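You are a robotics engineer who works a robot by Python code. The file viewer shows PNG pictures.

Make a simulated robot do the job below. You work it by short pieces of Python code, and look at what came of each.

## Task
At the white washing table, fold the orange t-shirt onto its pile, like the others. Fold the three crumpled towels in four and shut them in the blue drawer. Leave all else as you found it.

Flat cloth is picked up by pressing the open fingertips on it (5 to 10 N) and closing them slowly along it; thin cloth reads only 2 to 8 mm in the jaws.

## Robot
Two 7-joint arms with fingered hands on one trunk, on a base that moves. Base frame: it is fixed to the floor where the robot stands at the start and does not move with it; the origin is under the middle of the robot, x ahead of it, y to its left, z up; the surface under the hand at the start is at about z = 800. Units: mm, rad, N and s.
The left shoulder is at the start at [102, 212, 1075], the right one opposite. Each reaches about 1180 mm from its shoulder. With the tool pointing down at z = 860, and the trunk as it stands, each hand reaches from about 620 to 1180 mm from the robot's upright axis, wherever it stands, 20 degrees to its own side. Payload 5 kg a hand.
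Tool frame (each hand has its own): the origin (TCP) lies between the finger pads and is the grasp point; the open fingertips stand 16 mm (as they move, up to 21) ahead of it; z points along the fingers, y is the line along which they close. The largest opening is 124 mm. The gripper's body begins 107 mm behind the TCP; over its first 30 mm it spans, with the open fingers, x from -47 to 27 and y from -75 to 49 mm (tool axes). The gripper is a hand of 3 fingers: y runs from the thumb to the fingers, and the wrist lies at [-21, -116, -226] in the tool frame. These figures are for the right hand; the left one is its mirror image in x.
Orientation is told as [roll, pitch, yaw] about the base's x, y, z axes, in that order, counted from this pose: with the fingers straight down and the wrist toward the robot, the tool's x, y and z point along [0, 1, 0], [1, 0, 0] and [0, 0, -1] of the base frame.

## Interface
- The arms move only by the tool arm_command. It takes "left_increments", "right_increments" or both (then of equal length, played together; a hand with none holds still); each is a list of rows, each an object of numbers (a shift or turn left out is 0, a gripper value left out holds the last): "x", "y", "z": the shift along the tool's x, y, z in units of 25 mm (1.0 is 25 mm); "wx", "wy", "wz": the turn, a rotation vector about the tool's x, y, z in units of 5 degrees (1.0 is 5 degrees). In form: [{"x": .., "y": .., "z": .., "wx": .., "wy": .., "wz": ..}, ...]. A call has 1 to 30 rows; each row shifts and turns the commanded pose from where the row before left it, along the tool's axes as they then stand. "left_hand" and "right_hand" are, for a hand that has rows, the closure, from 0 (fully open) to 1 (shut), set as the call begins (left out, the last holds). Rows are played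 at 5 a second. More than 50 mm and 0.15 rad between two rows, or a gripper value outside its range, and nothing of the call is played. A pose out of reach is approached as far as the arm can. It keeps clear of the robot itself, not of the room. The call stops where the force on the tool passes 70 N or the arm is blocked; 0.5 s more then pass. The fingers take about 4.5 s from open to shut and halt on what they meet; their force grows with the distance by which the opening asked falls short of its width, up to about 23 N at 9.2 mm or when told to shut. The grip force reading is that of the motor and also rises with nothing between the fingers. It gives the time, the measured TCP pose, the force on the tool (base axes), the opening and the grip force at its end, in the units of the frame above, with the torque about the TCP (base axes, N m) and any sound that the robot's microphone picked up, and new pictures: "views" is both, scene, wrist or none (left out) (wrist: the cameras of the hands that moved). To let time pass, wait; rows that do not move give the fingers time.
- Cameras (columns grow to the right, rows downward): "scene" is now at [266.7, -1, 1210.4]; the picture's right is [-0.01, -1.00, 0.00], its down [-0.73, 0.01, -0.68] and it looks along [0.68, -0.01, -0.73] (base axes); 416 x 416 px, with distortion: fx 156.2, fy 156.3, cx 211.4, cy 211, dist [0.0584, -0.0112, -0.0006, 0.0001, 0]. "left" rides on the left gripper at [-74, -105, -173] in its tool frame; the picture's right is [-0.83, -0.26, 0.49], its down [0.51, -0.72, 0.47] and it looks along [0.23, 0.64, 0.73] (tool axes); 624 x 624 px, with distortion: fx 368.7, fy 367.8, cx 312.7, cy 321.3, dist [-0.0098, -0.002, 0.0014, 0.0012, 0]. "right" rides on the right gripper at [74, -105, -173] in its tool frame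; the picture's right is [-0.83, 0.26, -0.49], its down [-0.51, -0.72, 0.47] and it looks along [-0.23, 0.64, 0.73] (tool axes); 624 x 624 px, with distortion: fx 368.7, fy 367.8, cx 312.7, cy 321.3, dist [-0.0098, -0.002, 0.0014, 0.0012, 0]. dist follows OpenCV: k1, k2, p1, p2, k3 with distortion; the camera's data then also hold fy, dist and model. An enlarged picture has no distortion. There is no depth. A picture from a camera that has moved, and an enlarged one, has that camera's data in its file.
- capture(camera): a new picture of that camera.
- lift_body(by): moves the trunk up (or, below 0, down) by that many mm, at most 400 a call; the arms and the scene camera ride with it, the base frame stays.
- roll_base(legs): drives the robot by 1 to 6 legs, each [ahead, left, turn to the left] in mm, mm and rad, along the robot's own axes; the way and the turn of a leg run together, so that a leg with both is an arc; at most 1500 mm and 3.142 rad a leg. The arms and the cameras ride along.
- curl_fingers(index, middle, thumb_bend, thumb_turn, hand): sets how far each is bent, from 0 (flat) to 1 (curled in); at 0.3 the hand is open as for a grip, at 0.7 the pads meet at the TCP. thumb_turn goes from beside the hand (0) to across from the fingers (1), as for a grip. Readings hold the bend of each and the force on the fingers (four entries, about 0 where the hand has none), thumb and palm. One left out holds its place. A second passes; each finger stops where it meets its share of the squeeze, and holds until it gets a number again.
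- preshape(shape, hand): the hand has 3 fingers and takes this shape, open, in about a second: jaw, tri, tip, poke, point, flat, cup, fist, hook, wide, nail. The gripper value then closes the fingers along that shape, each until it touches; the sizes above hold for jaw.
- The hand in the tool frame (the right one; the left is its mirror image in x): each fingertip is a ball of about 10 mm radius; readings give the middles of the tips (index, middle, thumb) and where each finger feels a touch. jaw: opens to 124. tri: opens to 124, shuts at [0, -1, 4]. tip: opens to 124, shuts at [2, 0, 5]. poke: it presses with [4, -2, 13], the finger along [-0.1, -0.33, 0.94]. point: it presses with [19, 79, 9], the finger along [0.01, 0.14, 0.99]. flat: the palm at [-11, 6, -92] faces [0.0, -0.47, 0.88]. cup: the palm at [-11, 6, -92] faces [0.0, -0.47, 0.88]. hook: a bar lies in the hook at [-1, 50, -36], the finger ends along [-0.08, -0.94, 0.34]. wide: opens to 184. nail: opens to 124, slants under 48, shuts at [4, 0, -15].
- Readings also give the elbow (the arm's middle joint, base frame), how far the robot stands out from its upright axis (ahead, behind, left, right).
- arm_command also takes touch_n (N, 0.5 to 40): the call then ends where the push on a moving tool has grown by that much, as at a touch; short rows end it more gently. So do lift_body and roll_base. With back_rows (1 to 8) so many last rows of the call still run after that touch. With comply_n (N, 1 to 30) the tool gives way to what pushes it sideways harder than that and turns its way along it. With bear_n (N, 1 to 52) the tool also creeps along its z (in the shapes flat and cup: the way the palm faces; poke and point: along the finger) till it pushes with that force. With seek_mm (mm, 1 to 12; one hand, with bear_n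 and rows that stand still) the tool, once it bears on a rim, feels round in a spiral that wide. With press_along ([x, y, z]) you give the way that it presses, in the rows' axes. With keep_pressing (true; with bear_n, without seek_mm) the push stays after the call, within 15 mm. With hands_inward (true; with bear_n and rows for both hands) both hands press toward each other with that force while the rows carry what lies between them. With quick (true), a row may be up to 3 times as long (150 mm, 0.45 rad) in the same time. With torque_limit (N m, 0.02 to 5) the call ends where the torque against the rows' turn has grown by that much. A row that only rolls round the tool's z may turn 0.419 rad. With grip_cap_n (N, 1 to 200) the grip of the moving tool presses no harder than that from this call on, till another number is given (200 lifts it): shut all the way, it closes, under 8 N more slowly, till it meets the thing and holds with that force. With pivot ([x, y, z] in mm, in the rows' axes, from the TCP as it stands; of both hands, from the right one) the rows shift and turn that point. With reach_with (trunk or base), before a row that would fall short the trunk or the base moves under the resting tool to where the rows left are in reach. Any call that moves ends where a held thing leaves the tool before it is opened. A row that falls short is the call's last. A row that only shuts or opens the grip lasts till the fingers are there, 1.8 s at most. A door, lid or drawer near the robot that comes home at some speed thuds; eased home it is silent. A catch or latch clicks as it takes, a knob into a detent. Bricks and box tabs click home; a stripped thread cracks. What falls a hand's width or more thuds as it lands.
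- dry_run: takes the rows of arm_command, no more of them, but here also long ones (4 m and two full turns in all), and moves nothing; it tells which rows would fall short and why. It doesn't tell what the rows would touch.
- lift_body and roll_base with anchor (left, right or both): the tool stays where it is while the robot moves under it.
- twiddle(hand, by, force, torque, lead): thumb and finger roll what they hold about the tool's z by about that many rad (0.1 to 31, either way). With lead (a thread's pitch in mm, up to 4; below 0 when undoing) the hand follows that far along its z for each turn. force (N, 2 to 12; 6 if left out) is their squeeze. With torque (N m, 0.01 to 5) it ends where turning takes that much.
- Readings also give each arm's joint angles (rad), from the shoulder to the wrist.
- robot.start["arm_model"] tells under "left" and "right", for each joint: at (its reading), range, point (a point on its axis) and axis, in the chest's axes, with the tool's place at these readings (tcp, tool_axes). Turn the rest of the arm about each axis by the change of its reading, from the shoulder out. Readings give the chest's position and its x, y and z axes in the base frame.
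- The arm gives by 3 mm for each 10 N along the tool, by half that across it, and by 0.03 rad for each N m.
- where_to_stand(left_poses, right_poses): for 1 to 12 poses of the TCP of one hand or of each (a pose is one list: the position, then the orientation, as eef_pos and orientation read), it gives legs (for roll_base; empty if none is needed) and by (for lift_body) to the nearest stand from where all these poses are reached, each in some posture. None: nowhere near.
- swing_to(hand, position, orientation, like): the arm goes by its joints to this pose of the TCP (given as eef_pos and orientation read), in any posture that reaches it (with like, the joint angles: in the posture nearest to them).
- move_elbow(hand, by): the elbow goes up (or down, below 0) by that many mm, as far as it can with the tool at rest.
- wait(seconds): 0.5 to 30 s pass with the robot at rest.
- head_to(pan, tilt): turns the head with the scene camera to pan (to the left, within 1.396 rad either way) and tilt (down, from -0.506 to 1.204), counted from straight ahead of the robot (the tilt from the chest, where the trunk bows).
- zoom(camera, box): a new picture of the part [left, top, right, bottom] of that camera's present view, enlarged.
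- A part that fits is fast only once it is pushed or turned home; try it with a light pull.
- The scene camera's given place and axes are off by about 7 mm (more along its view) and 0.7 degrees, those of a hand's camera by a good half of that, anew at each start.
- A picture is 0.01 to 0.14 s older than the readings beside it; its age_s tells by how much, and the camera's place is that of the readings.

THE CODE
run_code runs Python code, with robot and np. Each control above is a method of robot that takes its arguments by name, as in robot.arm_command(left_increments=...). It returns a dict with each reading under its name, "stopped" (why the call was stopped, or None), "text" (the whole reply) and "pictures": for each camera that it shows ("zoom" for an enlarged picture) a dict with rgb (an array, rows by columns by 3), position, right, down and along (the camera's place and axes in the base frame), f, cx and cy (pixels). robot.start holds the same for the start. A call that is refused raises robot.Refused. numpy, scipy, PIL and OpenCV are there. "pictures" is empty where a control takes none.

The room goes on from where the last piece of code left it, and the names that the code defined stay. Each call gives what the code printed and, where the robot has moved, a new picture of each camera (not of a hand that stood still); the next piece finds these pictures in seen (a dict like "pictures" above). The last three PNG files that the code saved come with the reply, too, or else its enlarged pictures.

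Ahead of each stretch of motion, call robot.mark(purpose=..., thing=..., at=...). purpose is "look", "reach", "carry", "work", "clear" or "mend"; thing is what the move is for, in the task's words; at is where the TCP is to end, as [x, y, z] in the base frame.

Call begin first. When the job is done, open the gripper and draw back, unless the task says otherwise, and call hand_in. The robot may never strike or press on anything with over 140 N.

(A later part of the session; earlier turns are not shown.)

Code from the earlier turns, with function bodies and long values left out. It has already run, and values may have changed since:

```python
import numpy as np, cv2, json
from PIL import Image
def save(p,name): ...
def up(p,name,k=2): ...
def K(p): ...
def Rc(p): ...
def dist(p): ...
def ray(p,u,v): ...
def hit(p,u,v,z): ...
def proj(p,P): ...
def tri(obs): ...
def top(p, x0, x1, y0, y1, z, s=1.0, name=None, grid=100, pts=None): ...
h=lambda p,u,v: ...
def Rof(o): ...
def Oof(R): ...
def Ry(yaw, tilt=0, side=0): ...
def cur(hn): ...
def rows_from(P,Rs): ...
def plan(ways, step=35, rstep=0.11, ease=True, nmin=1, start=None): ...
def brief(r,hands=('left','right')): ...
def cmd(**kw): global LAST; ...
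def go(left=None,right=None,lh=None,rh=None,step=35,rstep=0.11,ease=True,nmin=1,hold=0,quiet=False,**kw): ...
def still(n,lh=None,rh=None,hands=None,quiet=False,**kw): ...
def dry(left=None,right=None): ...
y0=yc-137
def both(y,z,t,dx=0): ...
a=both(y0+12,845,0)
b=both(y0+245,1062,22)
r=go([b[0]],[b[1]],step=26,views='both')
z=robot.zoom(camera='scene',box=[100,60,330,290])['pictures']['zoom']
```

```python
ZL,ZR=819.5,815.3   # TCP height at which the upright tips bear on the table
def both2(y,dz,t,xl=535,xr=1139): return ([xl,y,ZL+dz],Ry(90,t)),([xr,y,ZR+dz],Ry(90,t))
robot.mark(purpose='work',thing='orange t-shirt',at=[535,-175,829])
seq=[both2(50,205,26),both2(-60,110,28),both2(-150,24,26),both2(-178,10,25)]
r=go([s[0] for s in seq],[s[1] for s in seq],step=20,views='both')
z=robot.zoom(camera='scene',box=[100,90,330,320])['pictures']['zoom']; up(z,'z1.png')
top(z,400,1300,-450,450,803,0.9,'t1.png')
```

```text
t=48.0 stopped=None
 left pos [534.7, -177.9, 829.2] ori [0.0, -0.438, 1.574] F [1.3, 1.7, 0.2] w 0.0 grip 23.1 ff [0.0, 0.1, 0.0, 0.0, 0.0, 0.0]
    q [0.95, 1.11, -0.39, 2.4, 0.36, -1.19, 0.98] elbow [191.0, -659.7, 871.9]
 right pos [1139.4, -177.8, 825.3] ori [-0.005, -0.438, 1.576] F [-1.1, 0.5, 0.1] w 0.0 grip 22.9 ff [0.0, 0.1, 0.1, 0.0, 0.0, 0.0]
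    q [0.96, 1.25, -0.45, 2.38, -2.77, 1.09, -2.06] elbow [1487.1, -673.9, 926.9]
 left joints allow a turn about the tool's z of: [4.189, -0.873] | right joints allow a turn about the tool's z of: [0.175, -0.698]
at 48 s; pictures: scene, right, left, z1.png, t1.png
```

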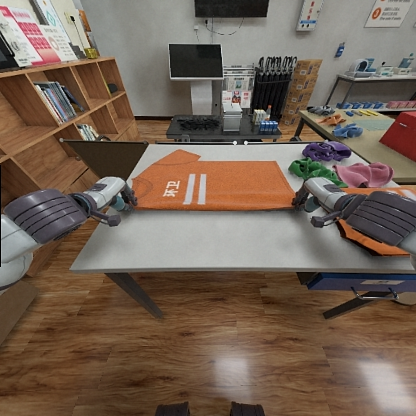

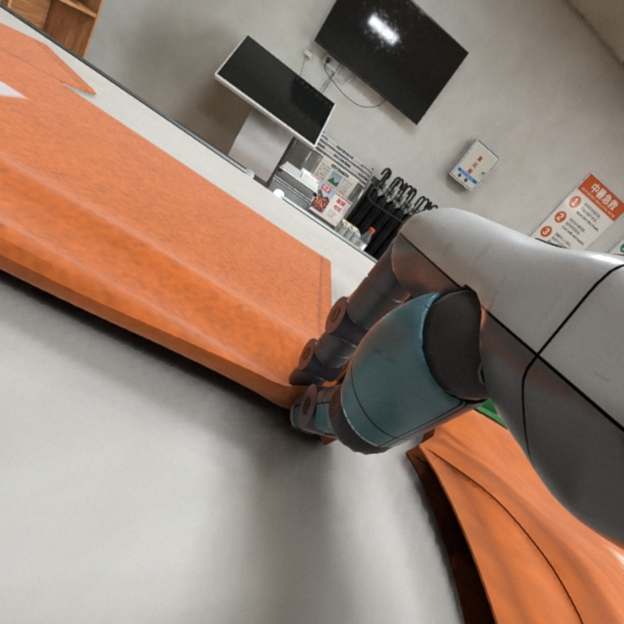

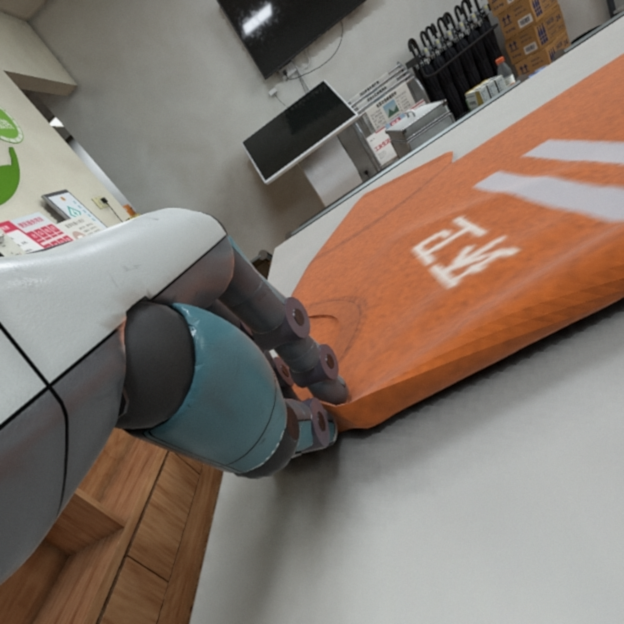

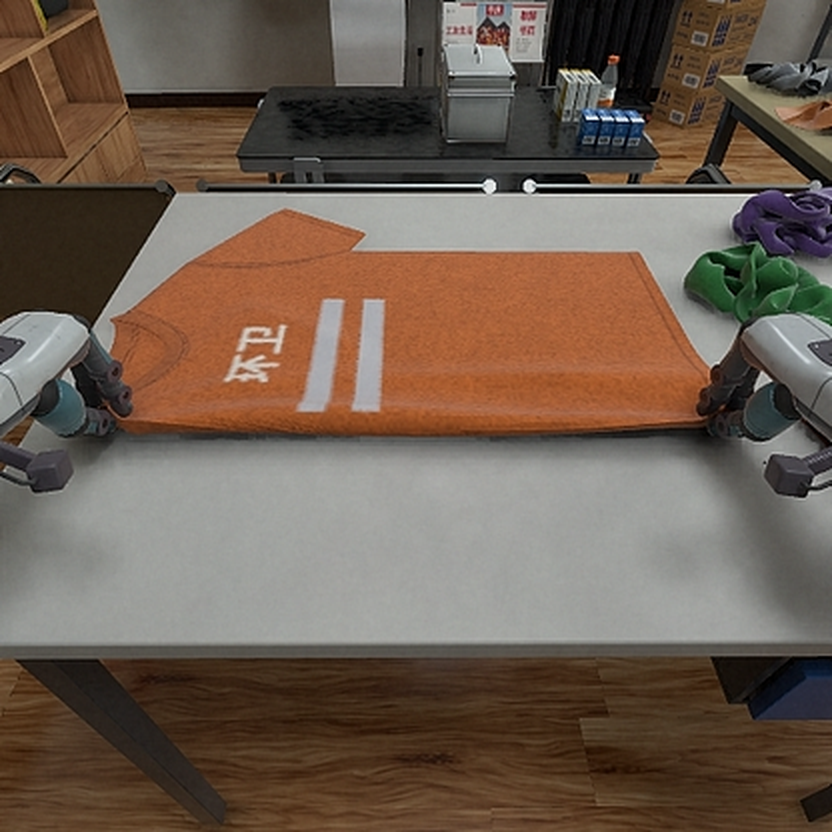

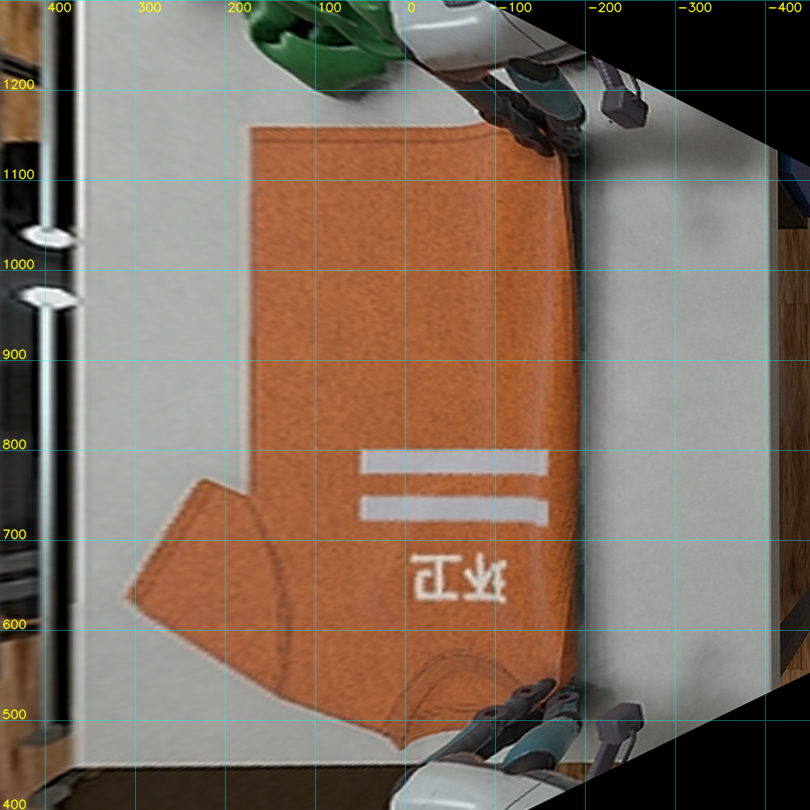

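```python
robot.mark(purpose='clear',thing='orange t-shirt',at=[535,-195,880])
a=both2(-178,15,25)
r=go([a[0]],[a[1]],lh=0.58,rh=0.58,nmin=6,ease=False,quiet=True)
seq=[both2(-200,50,24),both2(-170,95,16)]
robot.mark(purpose='reach',thing='orange t-shirt',at=[535,60,890])
seq+= [both2(-50,105,5),both2(62,70,0)]
r=go([s[0] for s in seq],[s[1] for s in seq],step=32,views='both')
z=robot.zoom(camera='scene',box=[100,90,330,320])['pictures']['zoom']; up(z,'z1.png')
def tops(ps,x0,x1,y0,y1,z,s,name='t.png',grid=100,pts=None):
    ims=[]
    for p in ps:
        top(p,x0,x1,y0,y1,z,s,'_tmp.png',grid,pts); ims.append(np.array(Image.open('_tmp.png')))
    import os; os.remove('_tmp.png')
    Image.fromarray(np.hstack(ims)).save(name)
tops([z,r['pictures']['left'],r['pictures']['right']],400,1300,-300,400,802,0.9)
```

```text
t=53.0 stopped=None
 left pos [536.6, 61.4, 888.7] ori [-0.001, 0.002, 1.564] F [-0.3, 0.0, 0.1] w 51.9 grip 0.0 ff [0.0, 0.0, 0.0, 0.1, 0.0, 0.0]
    q [1.7, 0.66, -0.65, 1.53, 0.77, -1.52, 0.47] elbow [336.0, -404.0, 910.1]
 right pos [1139.5, 62.5, 884.6] ori [0.002, 0.005, 1.57] F [-0.2, -0.3, 0.3] w 51.7 grip 0.1 ff [0.0, 0.0, 0.1, 0.0, 0.0, 0.0]
    q [1.72, 0.72, -0.7, 1.52, -2.32, 1.48, -2.67] elbow [1335.1, -412.9, 922.9]
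 left joints allow a turn about the tool's z of: [2.094, -2.618] | right joints allow a turn about the tool's z of: [2.618, -0.349]
at 53 s; pictures: scene, right, left, z1.png, t.png
```

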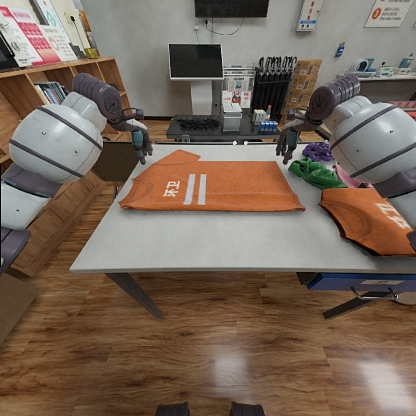

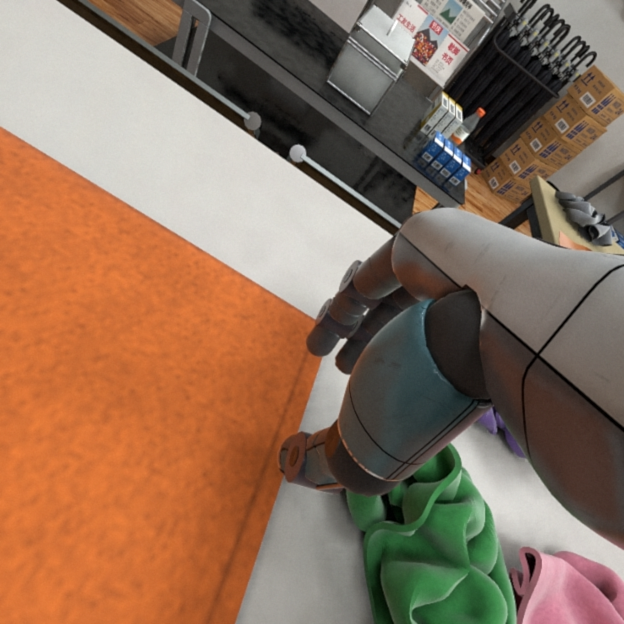

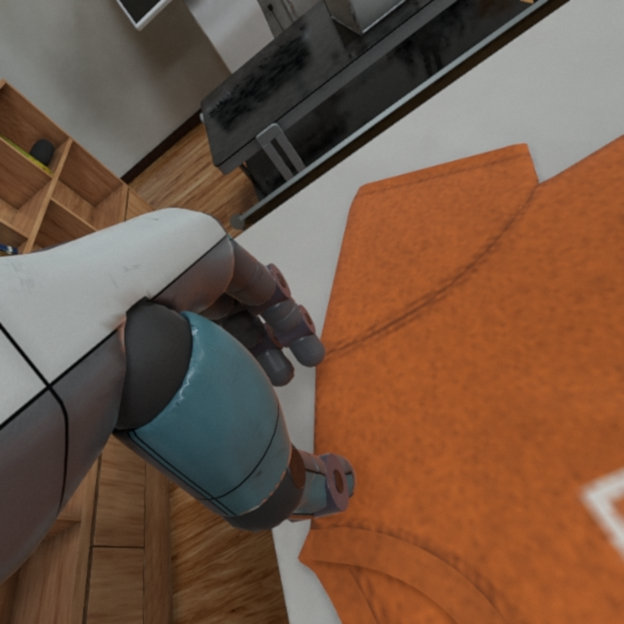

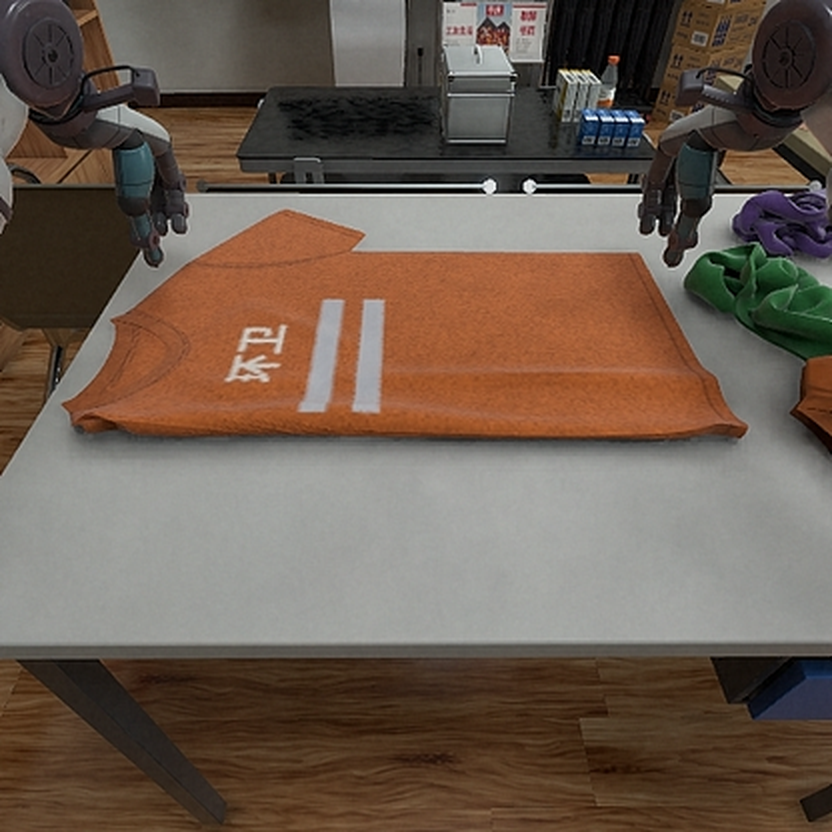

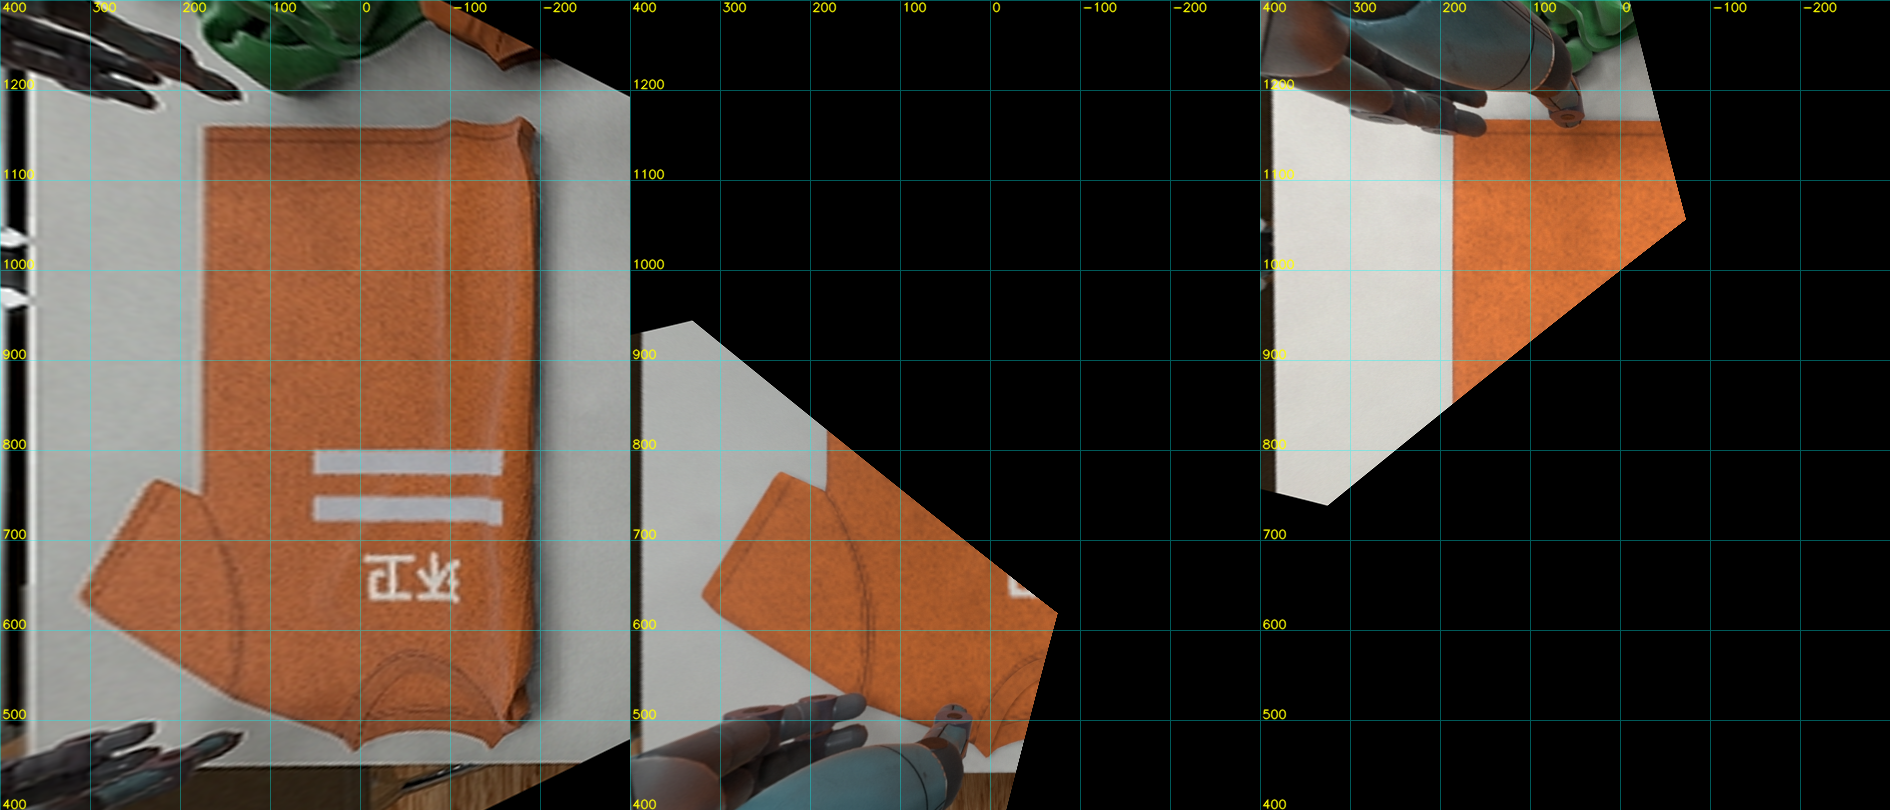

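```python
y1=86
robot.mark(purpose='reach',thing='orange t-shirt',at=[540,y1,820])
a=both2(y1,25,0,540,1137); b=both2(y1,7,0,540,1137)
go([a[0],b[0]],[a[1],b[1]],step=20,quiet=True)
robot.mark(purpose='work',thing='orange t-shirt',at=[540,y1,819])
r=still(6,hands=['left','right'],bear_n=7)
```

```text
t=56.4 stopped=None
 left pos [539.3, 85.6, 819.0] ori [-0.004, -0.016, 1.574] F [-1.2, 0.6, 7.8] w 51.7 grip 0.1 ff [0.0, 0.0, 0.0, 0.1, 0.1, 0.0]
    q [1.64, 0.63, -0.67, 1.46, 0.71, -1.4, 0.46] elbow [350.0, -409.0, 879.9]
 right pos [1136.2, 84.4, 813.8] ori [-0.007, -0.004, 1.571] F [-0.9, -0.2, 6.4] w 51.9 grip 0.0 ff [0.0, 0.0, 0.1, 0.0, 0.0, 0.0]
    q [1.66, 0.69, -0.73, 1.44, -2.38, 1.36, -2.69] elbow [1321.9, -416.0, 894.9]
 left joints allow a turn about the tool's z of: [1.92, -1.222] | right joints allow a turn about the tool's z of: [2.443, -0.349] | the right forearm leant on something, up to 18 N
at 57 s; pictures: scene, right, left
```

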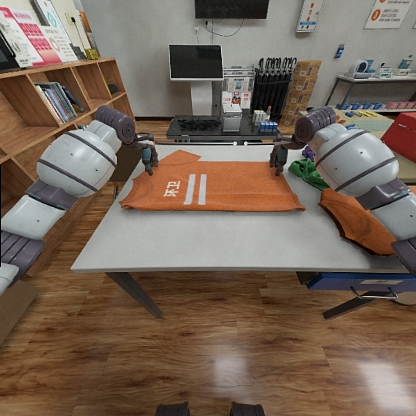

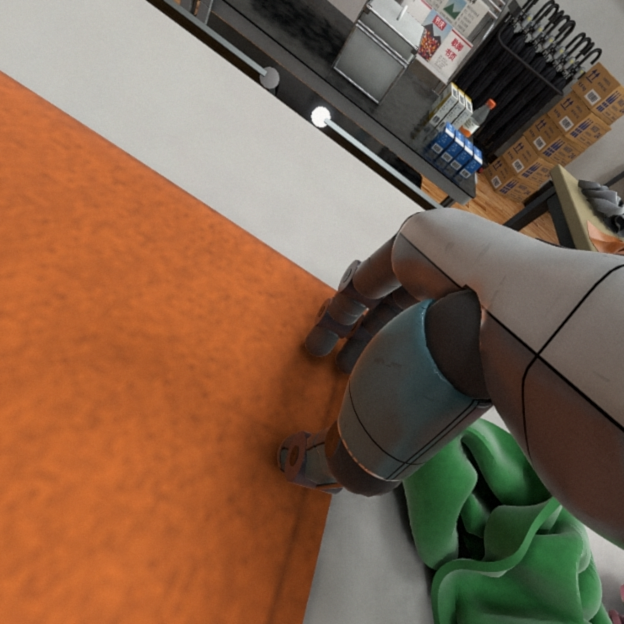

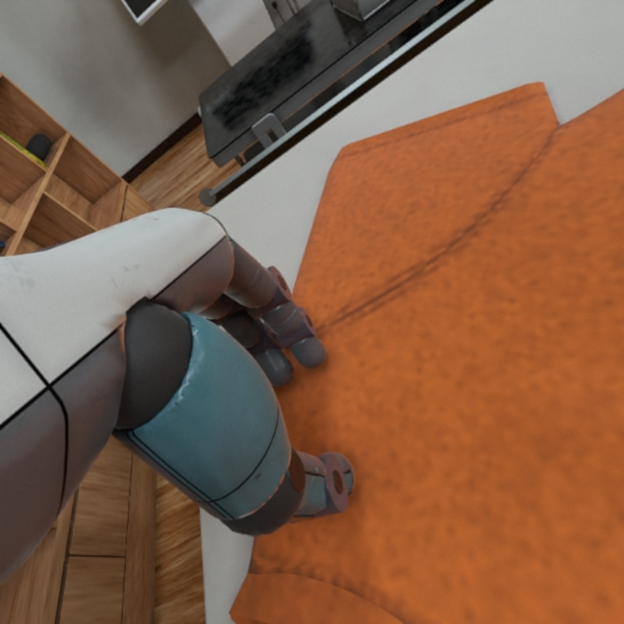

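```python
robot.mark(purpose='mend',thing='right forearm clear of the pile',at=[1136,84,814])
r=robot.move_elbow(hand='right',by=90); LAST=r; brief(r)
r=robot.move_elbow(hand='left',by=70); LAST=r; brief(r)
zP2=robot.zoom(camera='scene',box=[286,135,416,265])['pictures']['zoom']; up(zP2,'z2.png')
```

```text
t=58.4 stopped=None
 left pos [540.2, 85.9, 818.9] ori [-0.002, -0.014, 1.573] F [-0.2, -0.3, 6.5] w 51.4 grip 0.1 ff [0.0, 0.0, 0.1, 0.1, 0.0, 0.0]
    q [1.64, 0.63, -0.67, 1.46, 0.71, -1.4, 0.46] elbow [349.8, -408.0, 880.1]
 right pos [1136.8, 85.1, 813.3] ori [-0.005, -0.005, 1.569] F [-1.0, -1.3, 7.6] w 52.9 grip 0.1 ff [0.0, 0.1, 0.0, 0.1, 0.0, 0.1]
    q [1.91, 0.82, -1.17, 1.44, -2.17, 1.17, -2.52] elbow [1364.0, -417.9, 981.9]
 the right forearm leant on something, up to 12 N
t=59.8 stopped=None
 left pos [540.2, 86.0, 818.8] ori [-0.002, -0.012, 1.573] F [-1.3, -0.6, 5.9] w 52.7 grip 0.1 ff [0.0, 0.1, 0.0, 0.0, 0.0, 0.1]
    q [1.79, 0.74, -0.97, 1.46, 0.87, -1.27, 0.59] elbow [312.9, -409.9, 941.9]
 right pos [1136.6, 85.2, 813.7] ori [-0.007, -0.002, 1.571] F [-0.4, -0.7, 8.8] w 51.7 grip 0.0 ff [0.0, 0.0, 0.0, 0.0, 0.1, 0.0]
    q [1.91, 0.82, -1.18, 1.44, -2.16, 1.17, -2.52] elbow [1362.9, -417.9, 984.0]
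at 60 s; pictures: scene, z2.png
```

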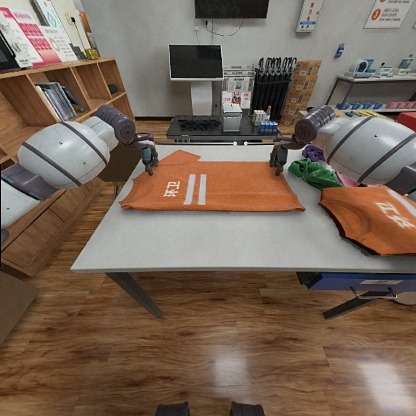

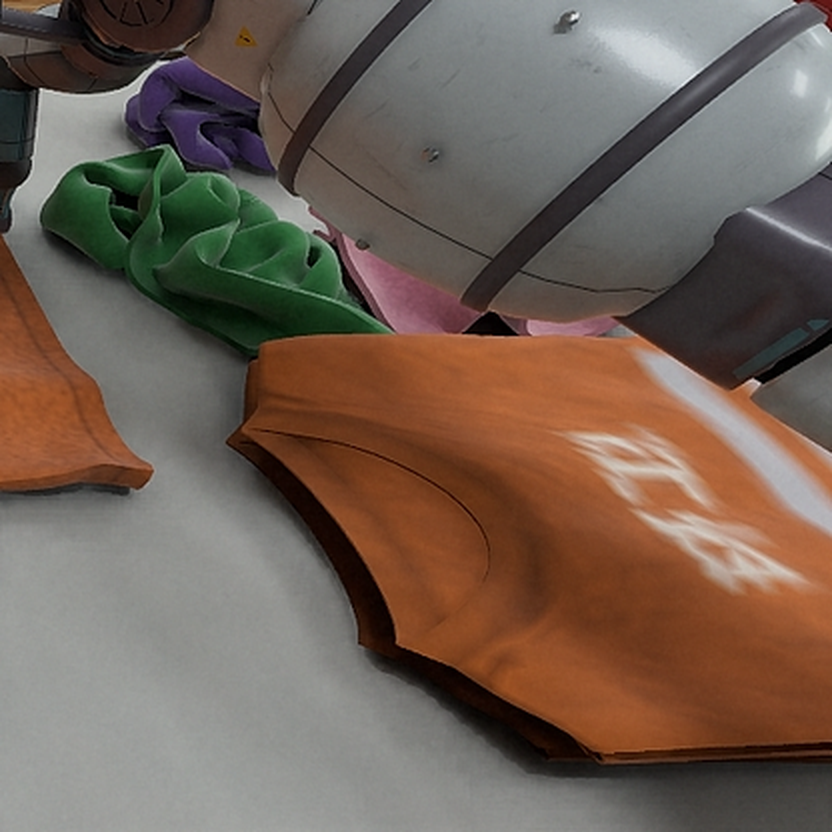

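```python
robot.mark(purpose='work',thing='orange t-shirt',at=[540,-140,1045])
r=still(11,lh=1,rh=1,bear_n=7)
seq=[both2(y1-12,26,0,539,1138),both2(y1-110,122,-8,538,1139),both2(y1-226,226,-16,538,1139)]
r=go([s[0] for s in seq],[s[1] for s in seq],step=22,views='both')
z=robot.zoom(camera='scene',box=[80,60,340,320])['pictures']['zoom']; up(z,'z1.png')
```

```text
t=65.1 stopped=None
 left pos [540.2, 86.0, 819.4] ori [0.0, -0.007, 1.574] F [-0.3, -0.4, 5.8] w 0.0 grip 23.1 ff [0.0, 0.0, 0.0, 0.1, 0.0, 0.0]
    q [1.79, 0.74, -0.97, 1.45, 0.87, -1.28, 0.58] elbow [313.9, -409.1, 943.1]
 right pos [1135.6, 85.3, 813.7] ori [-0.005, -0.005, 1.571] F [-2.3, -0.5, 7.4] w 0.0 grip 23.2 ff [0.1, 0.0, 0.1, 0.1, 0.0, 0.1]
    q [1.91, 0.82, -1.17, 1.44, -2.17, 1.17, -2.52] elbow [1363.9, -418.0, 983.1]
 left joints allow a turn about the tool's z of: [1.92, -2.443] | right joints allow a turn about the tool's z of: [2.443, -0.349]
t=69.0 stopped=None
 left pos [537.9, -138.4, 1041.0] ori [0.003, 0.284, 1.571] F [0.7, -0.3, -0.6] w 0.0 grip 23.0 ff [0.0, 0.0, 0.0, 0.0, 0.1, 0.0]
    q [2.14, 0.96, -1.0, 1.83, 1.38, -1.83, 0.78] elbow [241.0, -457.9, 1075.0]
 right pos [1140.1, -139.1, 1037.4] ori [0.005, 0.281, 1.569] F [-1.3, -0.8, -0.3] w 0.0 grip 23.3 ff [0.0, 0.1, 0.0, 0.0, 0.0, 0.0]
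    q [2.15, 1.01, -1.04, 1.82, -1.74, 1.79, -2.4] elbow [1426.1, -477.1, 1080.1]
 left joints allow a turn about the tool's z of: [2.269, -1.745] | right joints allow a turn about the tool's z of: [1.745, -0.524]
at 70 s; pictures: scene, right, left, z1.png
```

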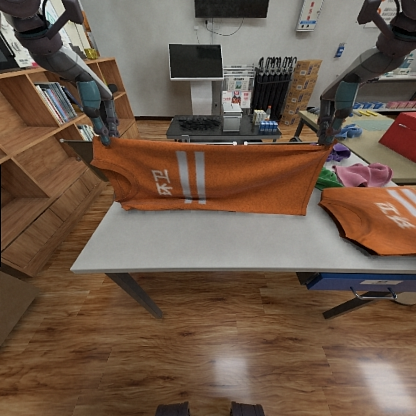

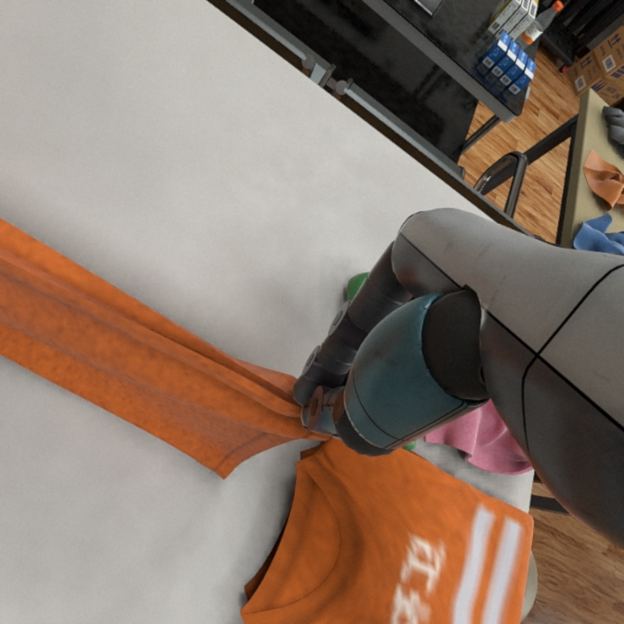

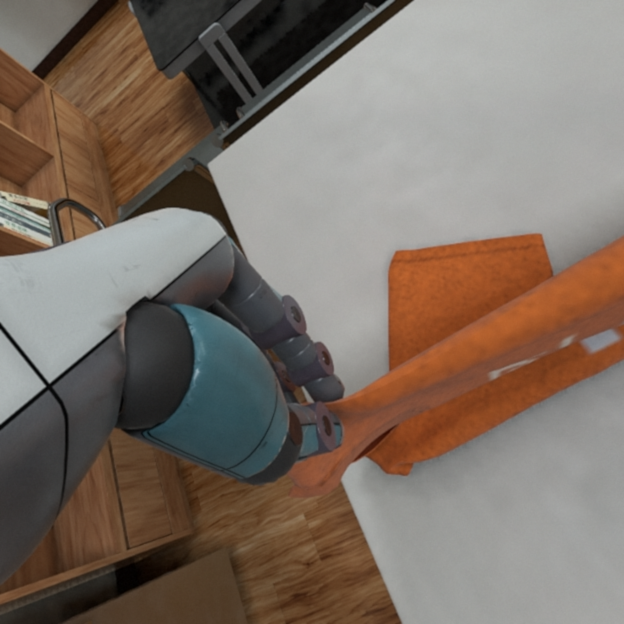

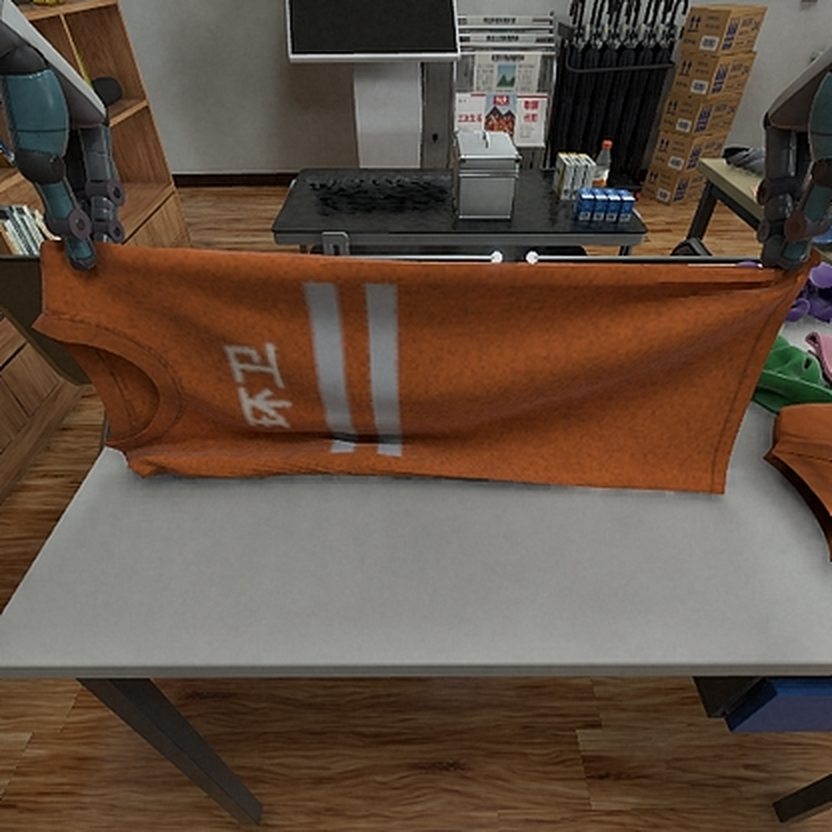

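```python
z1=robot.zoom(camera='scene',box=[230,130,350,250])['pictures']['zoom']; up(z1,'z1.png')
z2=robot.zoom(camera='right',box=[100,270,340,510])['pictures']['zoom']; up(z2,'z2.png',1)
tops([z,r['pictures']['left'],r['pictures']['right']],400,1300,-400,300,802,0.9)
```

```text
at 70 s; pictures: z1.png, z2.png, t.png
```

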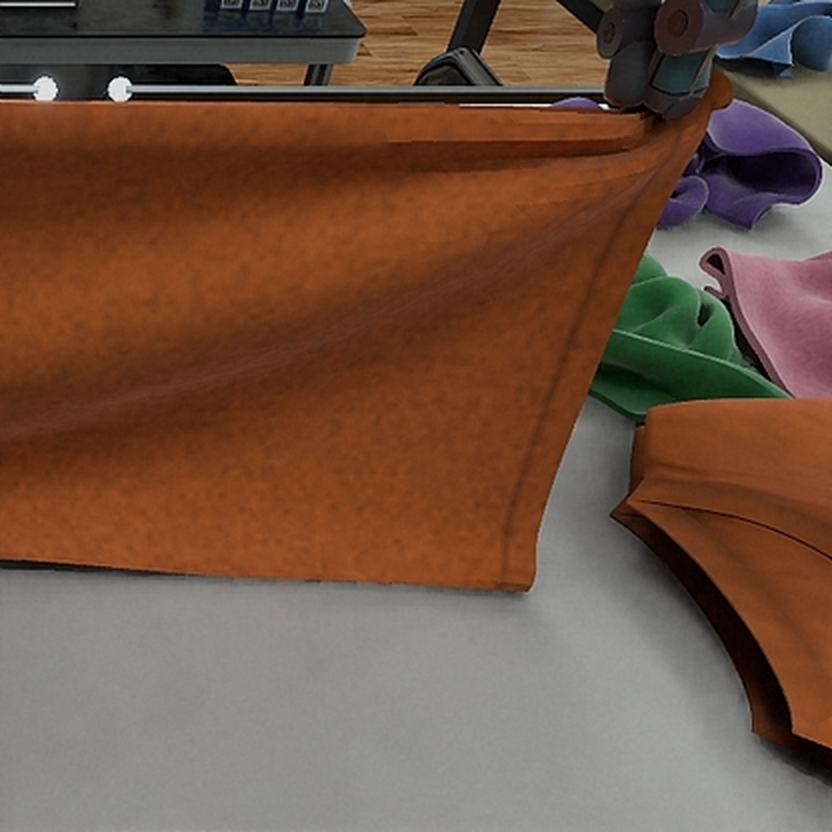

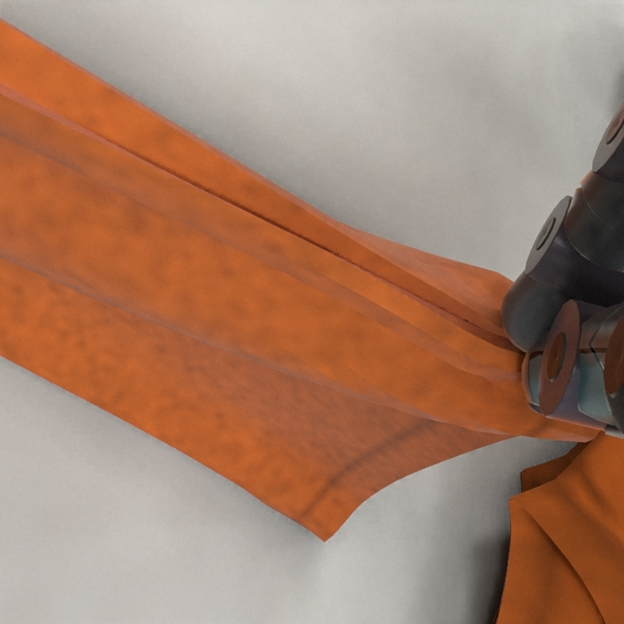

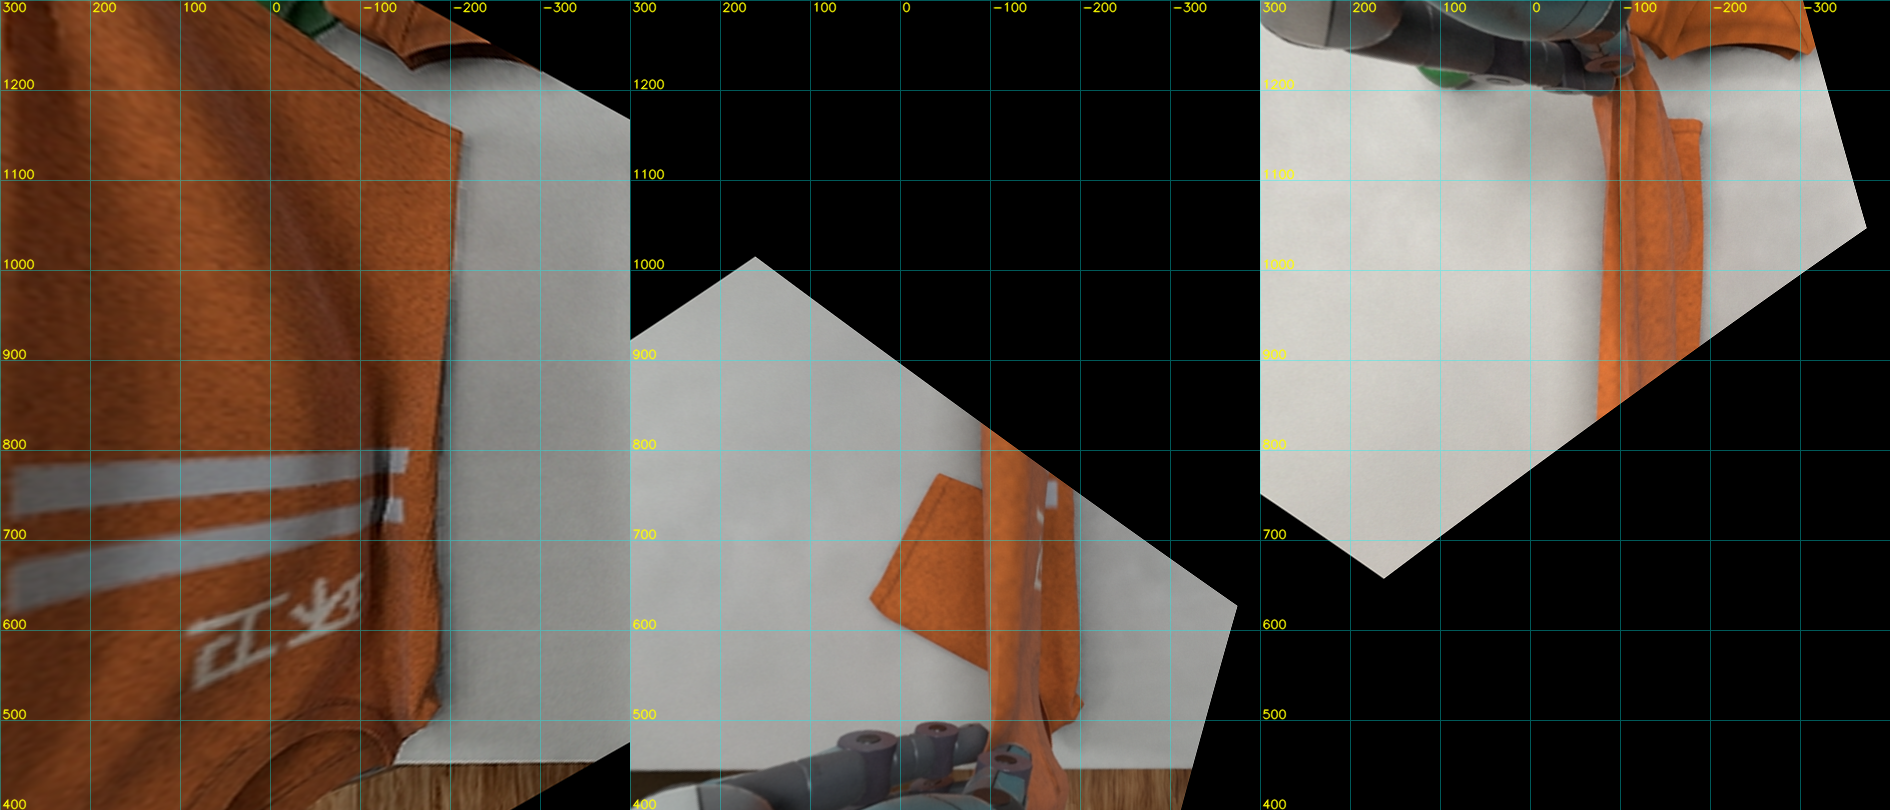

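```python
robot.mark(purpose='work',thing='orange t-shirt',at=[538,98,831])
seq=[both2(-88,188,-20,538,1139),both2(8,98,-24,538,1139),both2(76,28,-24,538,1139),both2(98,13,-23,538,1139)]
dry([s[0] for s in seq],[s[1] for s in seq])
r=go([s[0] for s in seq],[s[1] for s in seq],step=20,views='both')
z=robot.zoom(camera='scene',box=[100,90,330,320])['pictures']['zoom']; up(z,'z1.png')
top(z,400,1300,-450,450,803,0.9,'t1.png')
```

```text
every row is in reach
left fingertips at the last pose, as now bent (base frame): [[549.0, 102.0, 825.0], [523.0, 98.0, 827.0], [540.0, 84.0, 834.0]]
right fingertips at the last pose, as now bent (base frame): [[1134.0, 96.0, 825.0], [1155.0, 102.0, 822.0], [1145.0, 88.0, 829.0]]
t=74.2 stopped=None
 left pos [538.1, 97.2, 832.3] ori [0.0, 0.4, 1.574] F [-0.2, -1.2, 0.2] w 0.0 grip 22.6 ff [0.0, 0.1, 0.0, 0.0, 0.0, 0.0]
    q [2.04, 0.56, -1.17, 1.0, 1.18, -1.52, 0.38] elbow [387.9, -340.0, 1017.0]
 right pos [1139.1, 97.8, 828.2] ori [0.0, 0.403, 1.573] F [-1.2, -0.3, 0.3] w 0.0 grip 23.2 ff [0.1, 0.1, 0.0, 0.0, 0.0, 0.0]
    q [2.05, 0.59, -1.19, 0.97, -1.93, 1.5, -2.81] elbow [1273.8, -344.0, 1019.9]
 left joints allow a turn about the tool's z of: [0.873, -1.396] | right joints allow a turn about the tool's z of: [1.396, -0.175]
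at 75 s; pictures: scene, right, left, z1.png, t1.png
```

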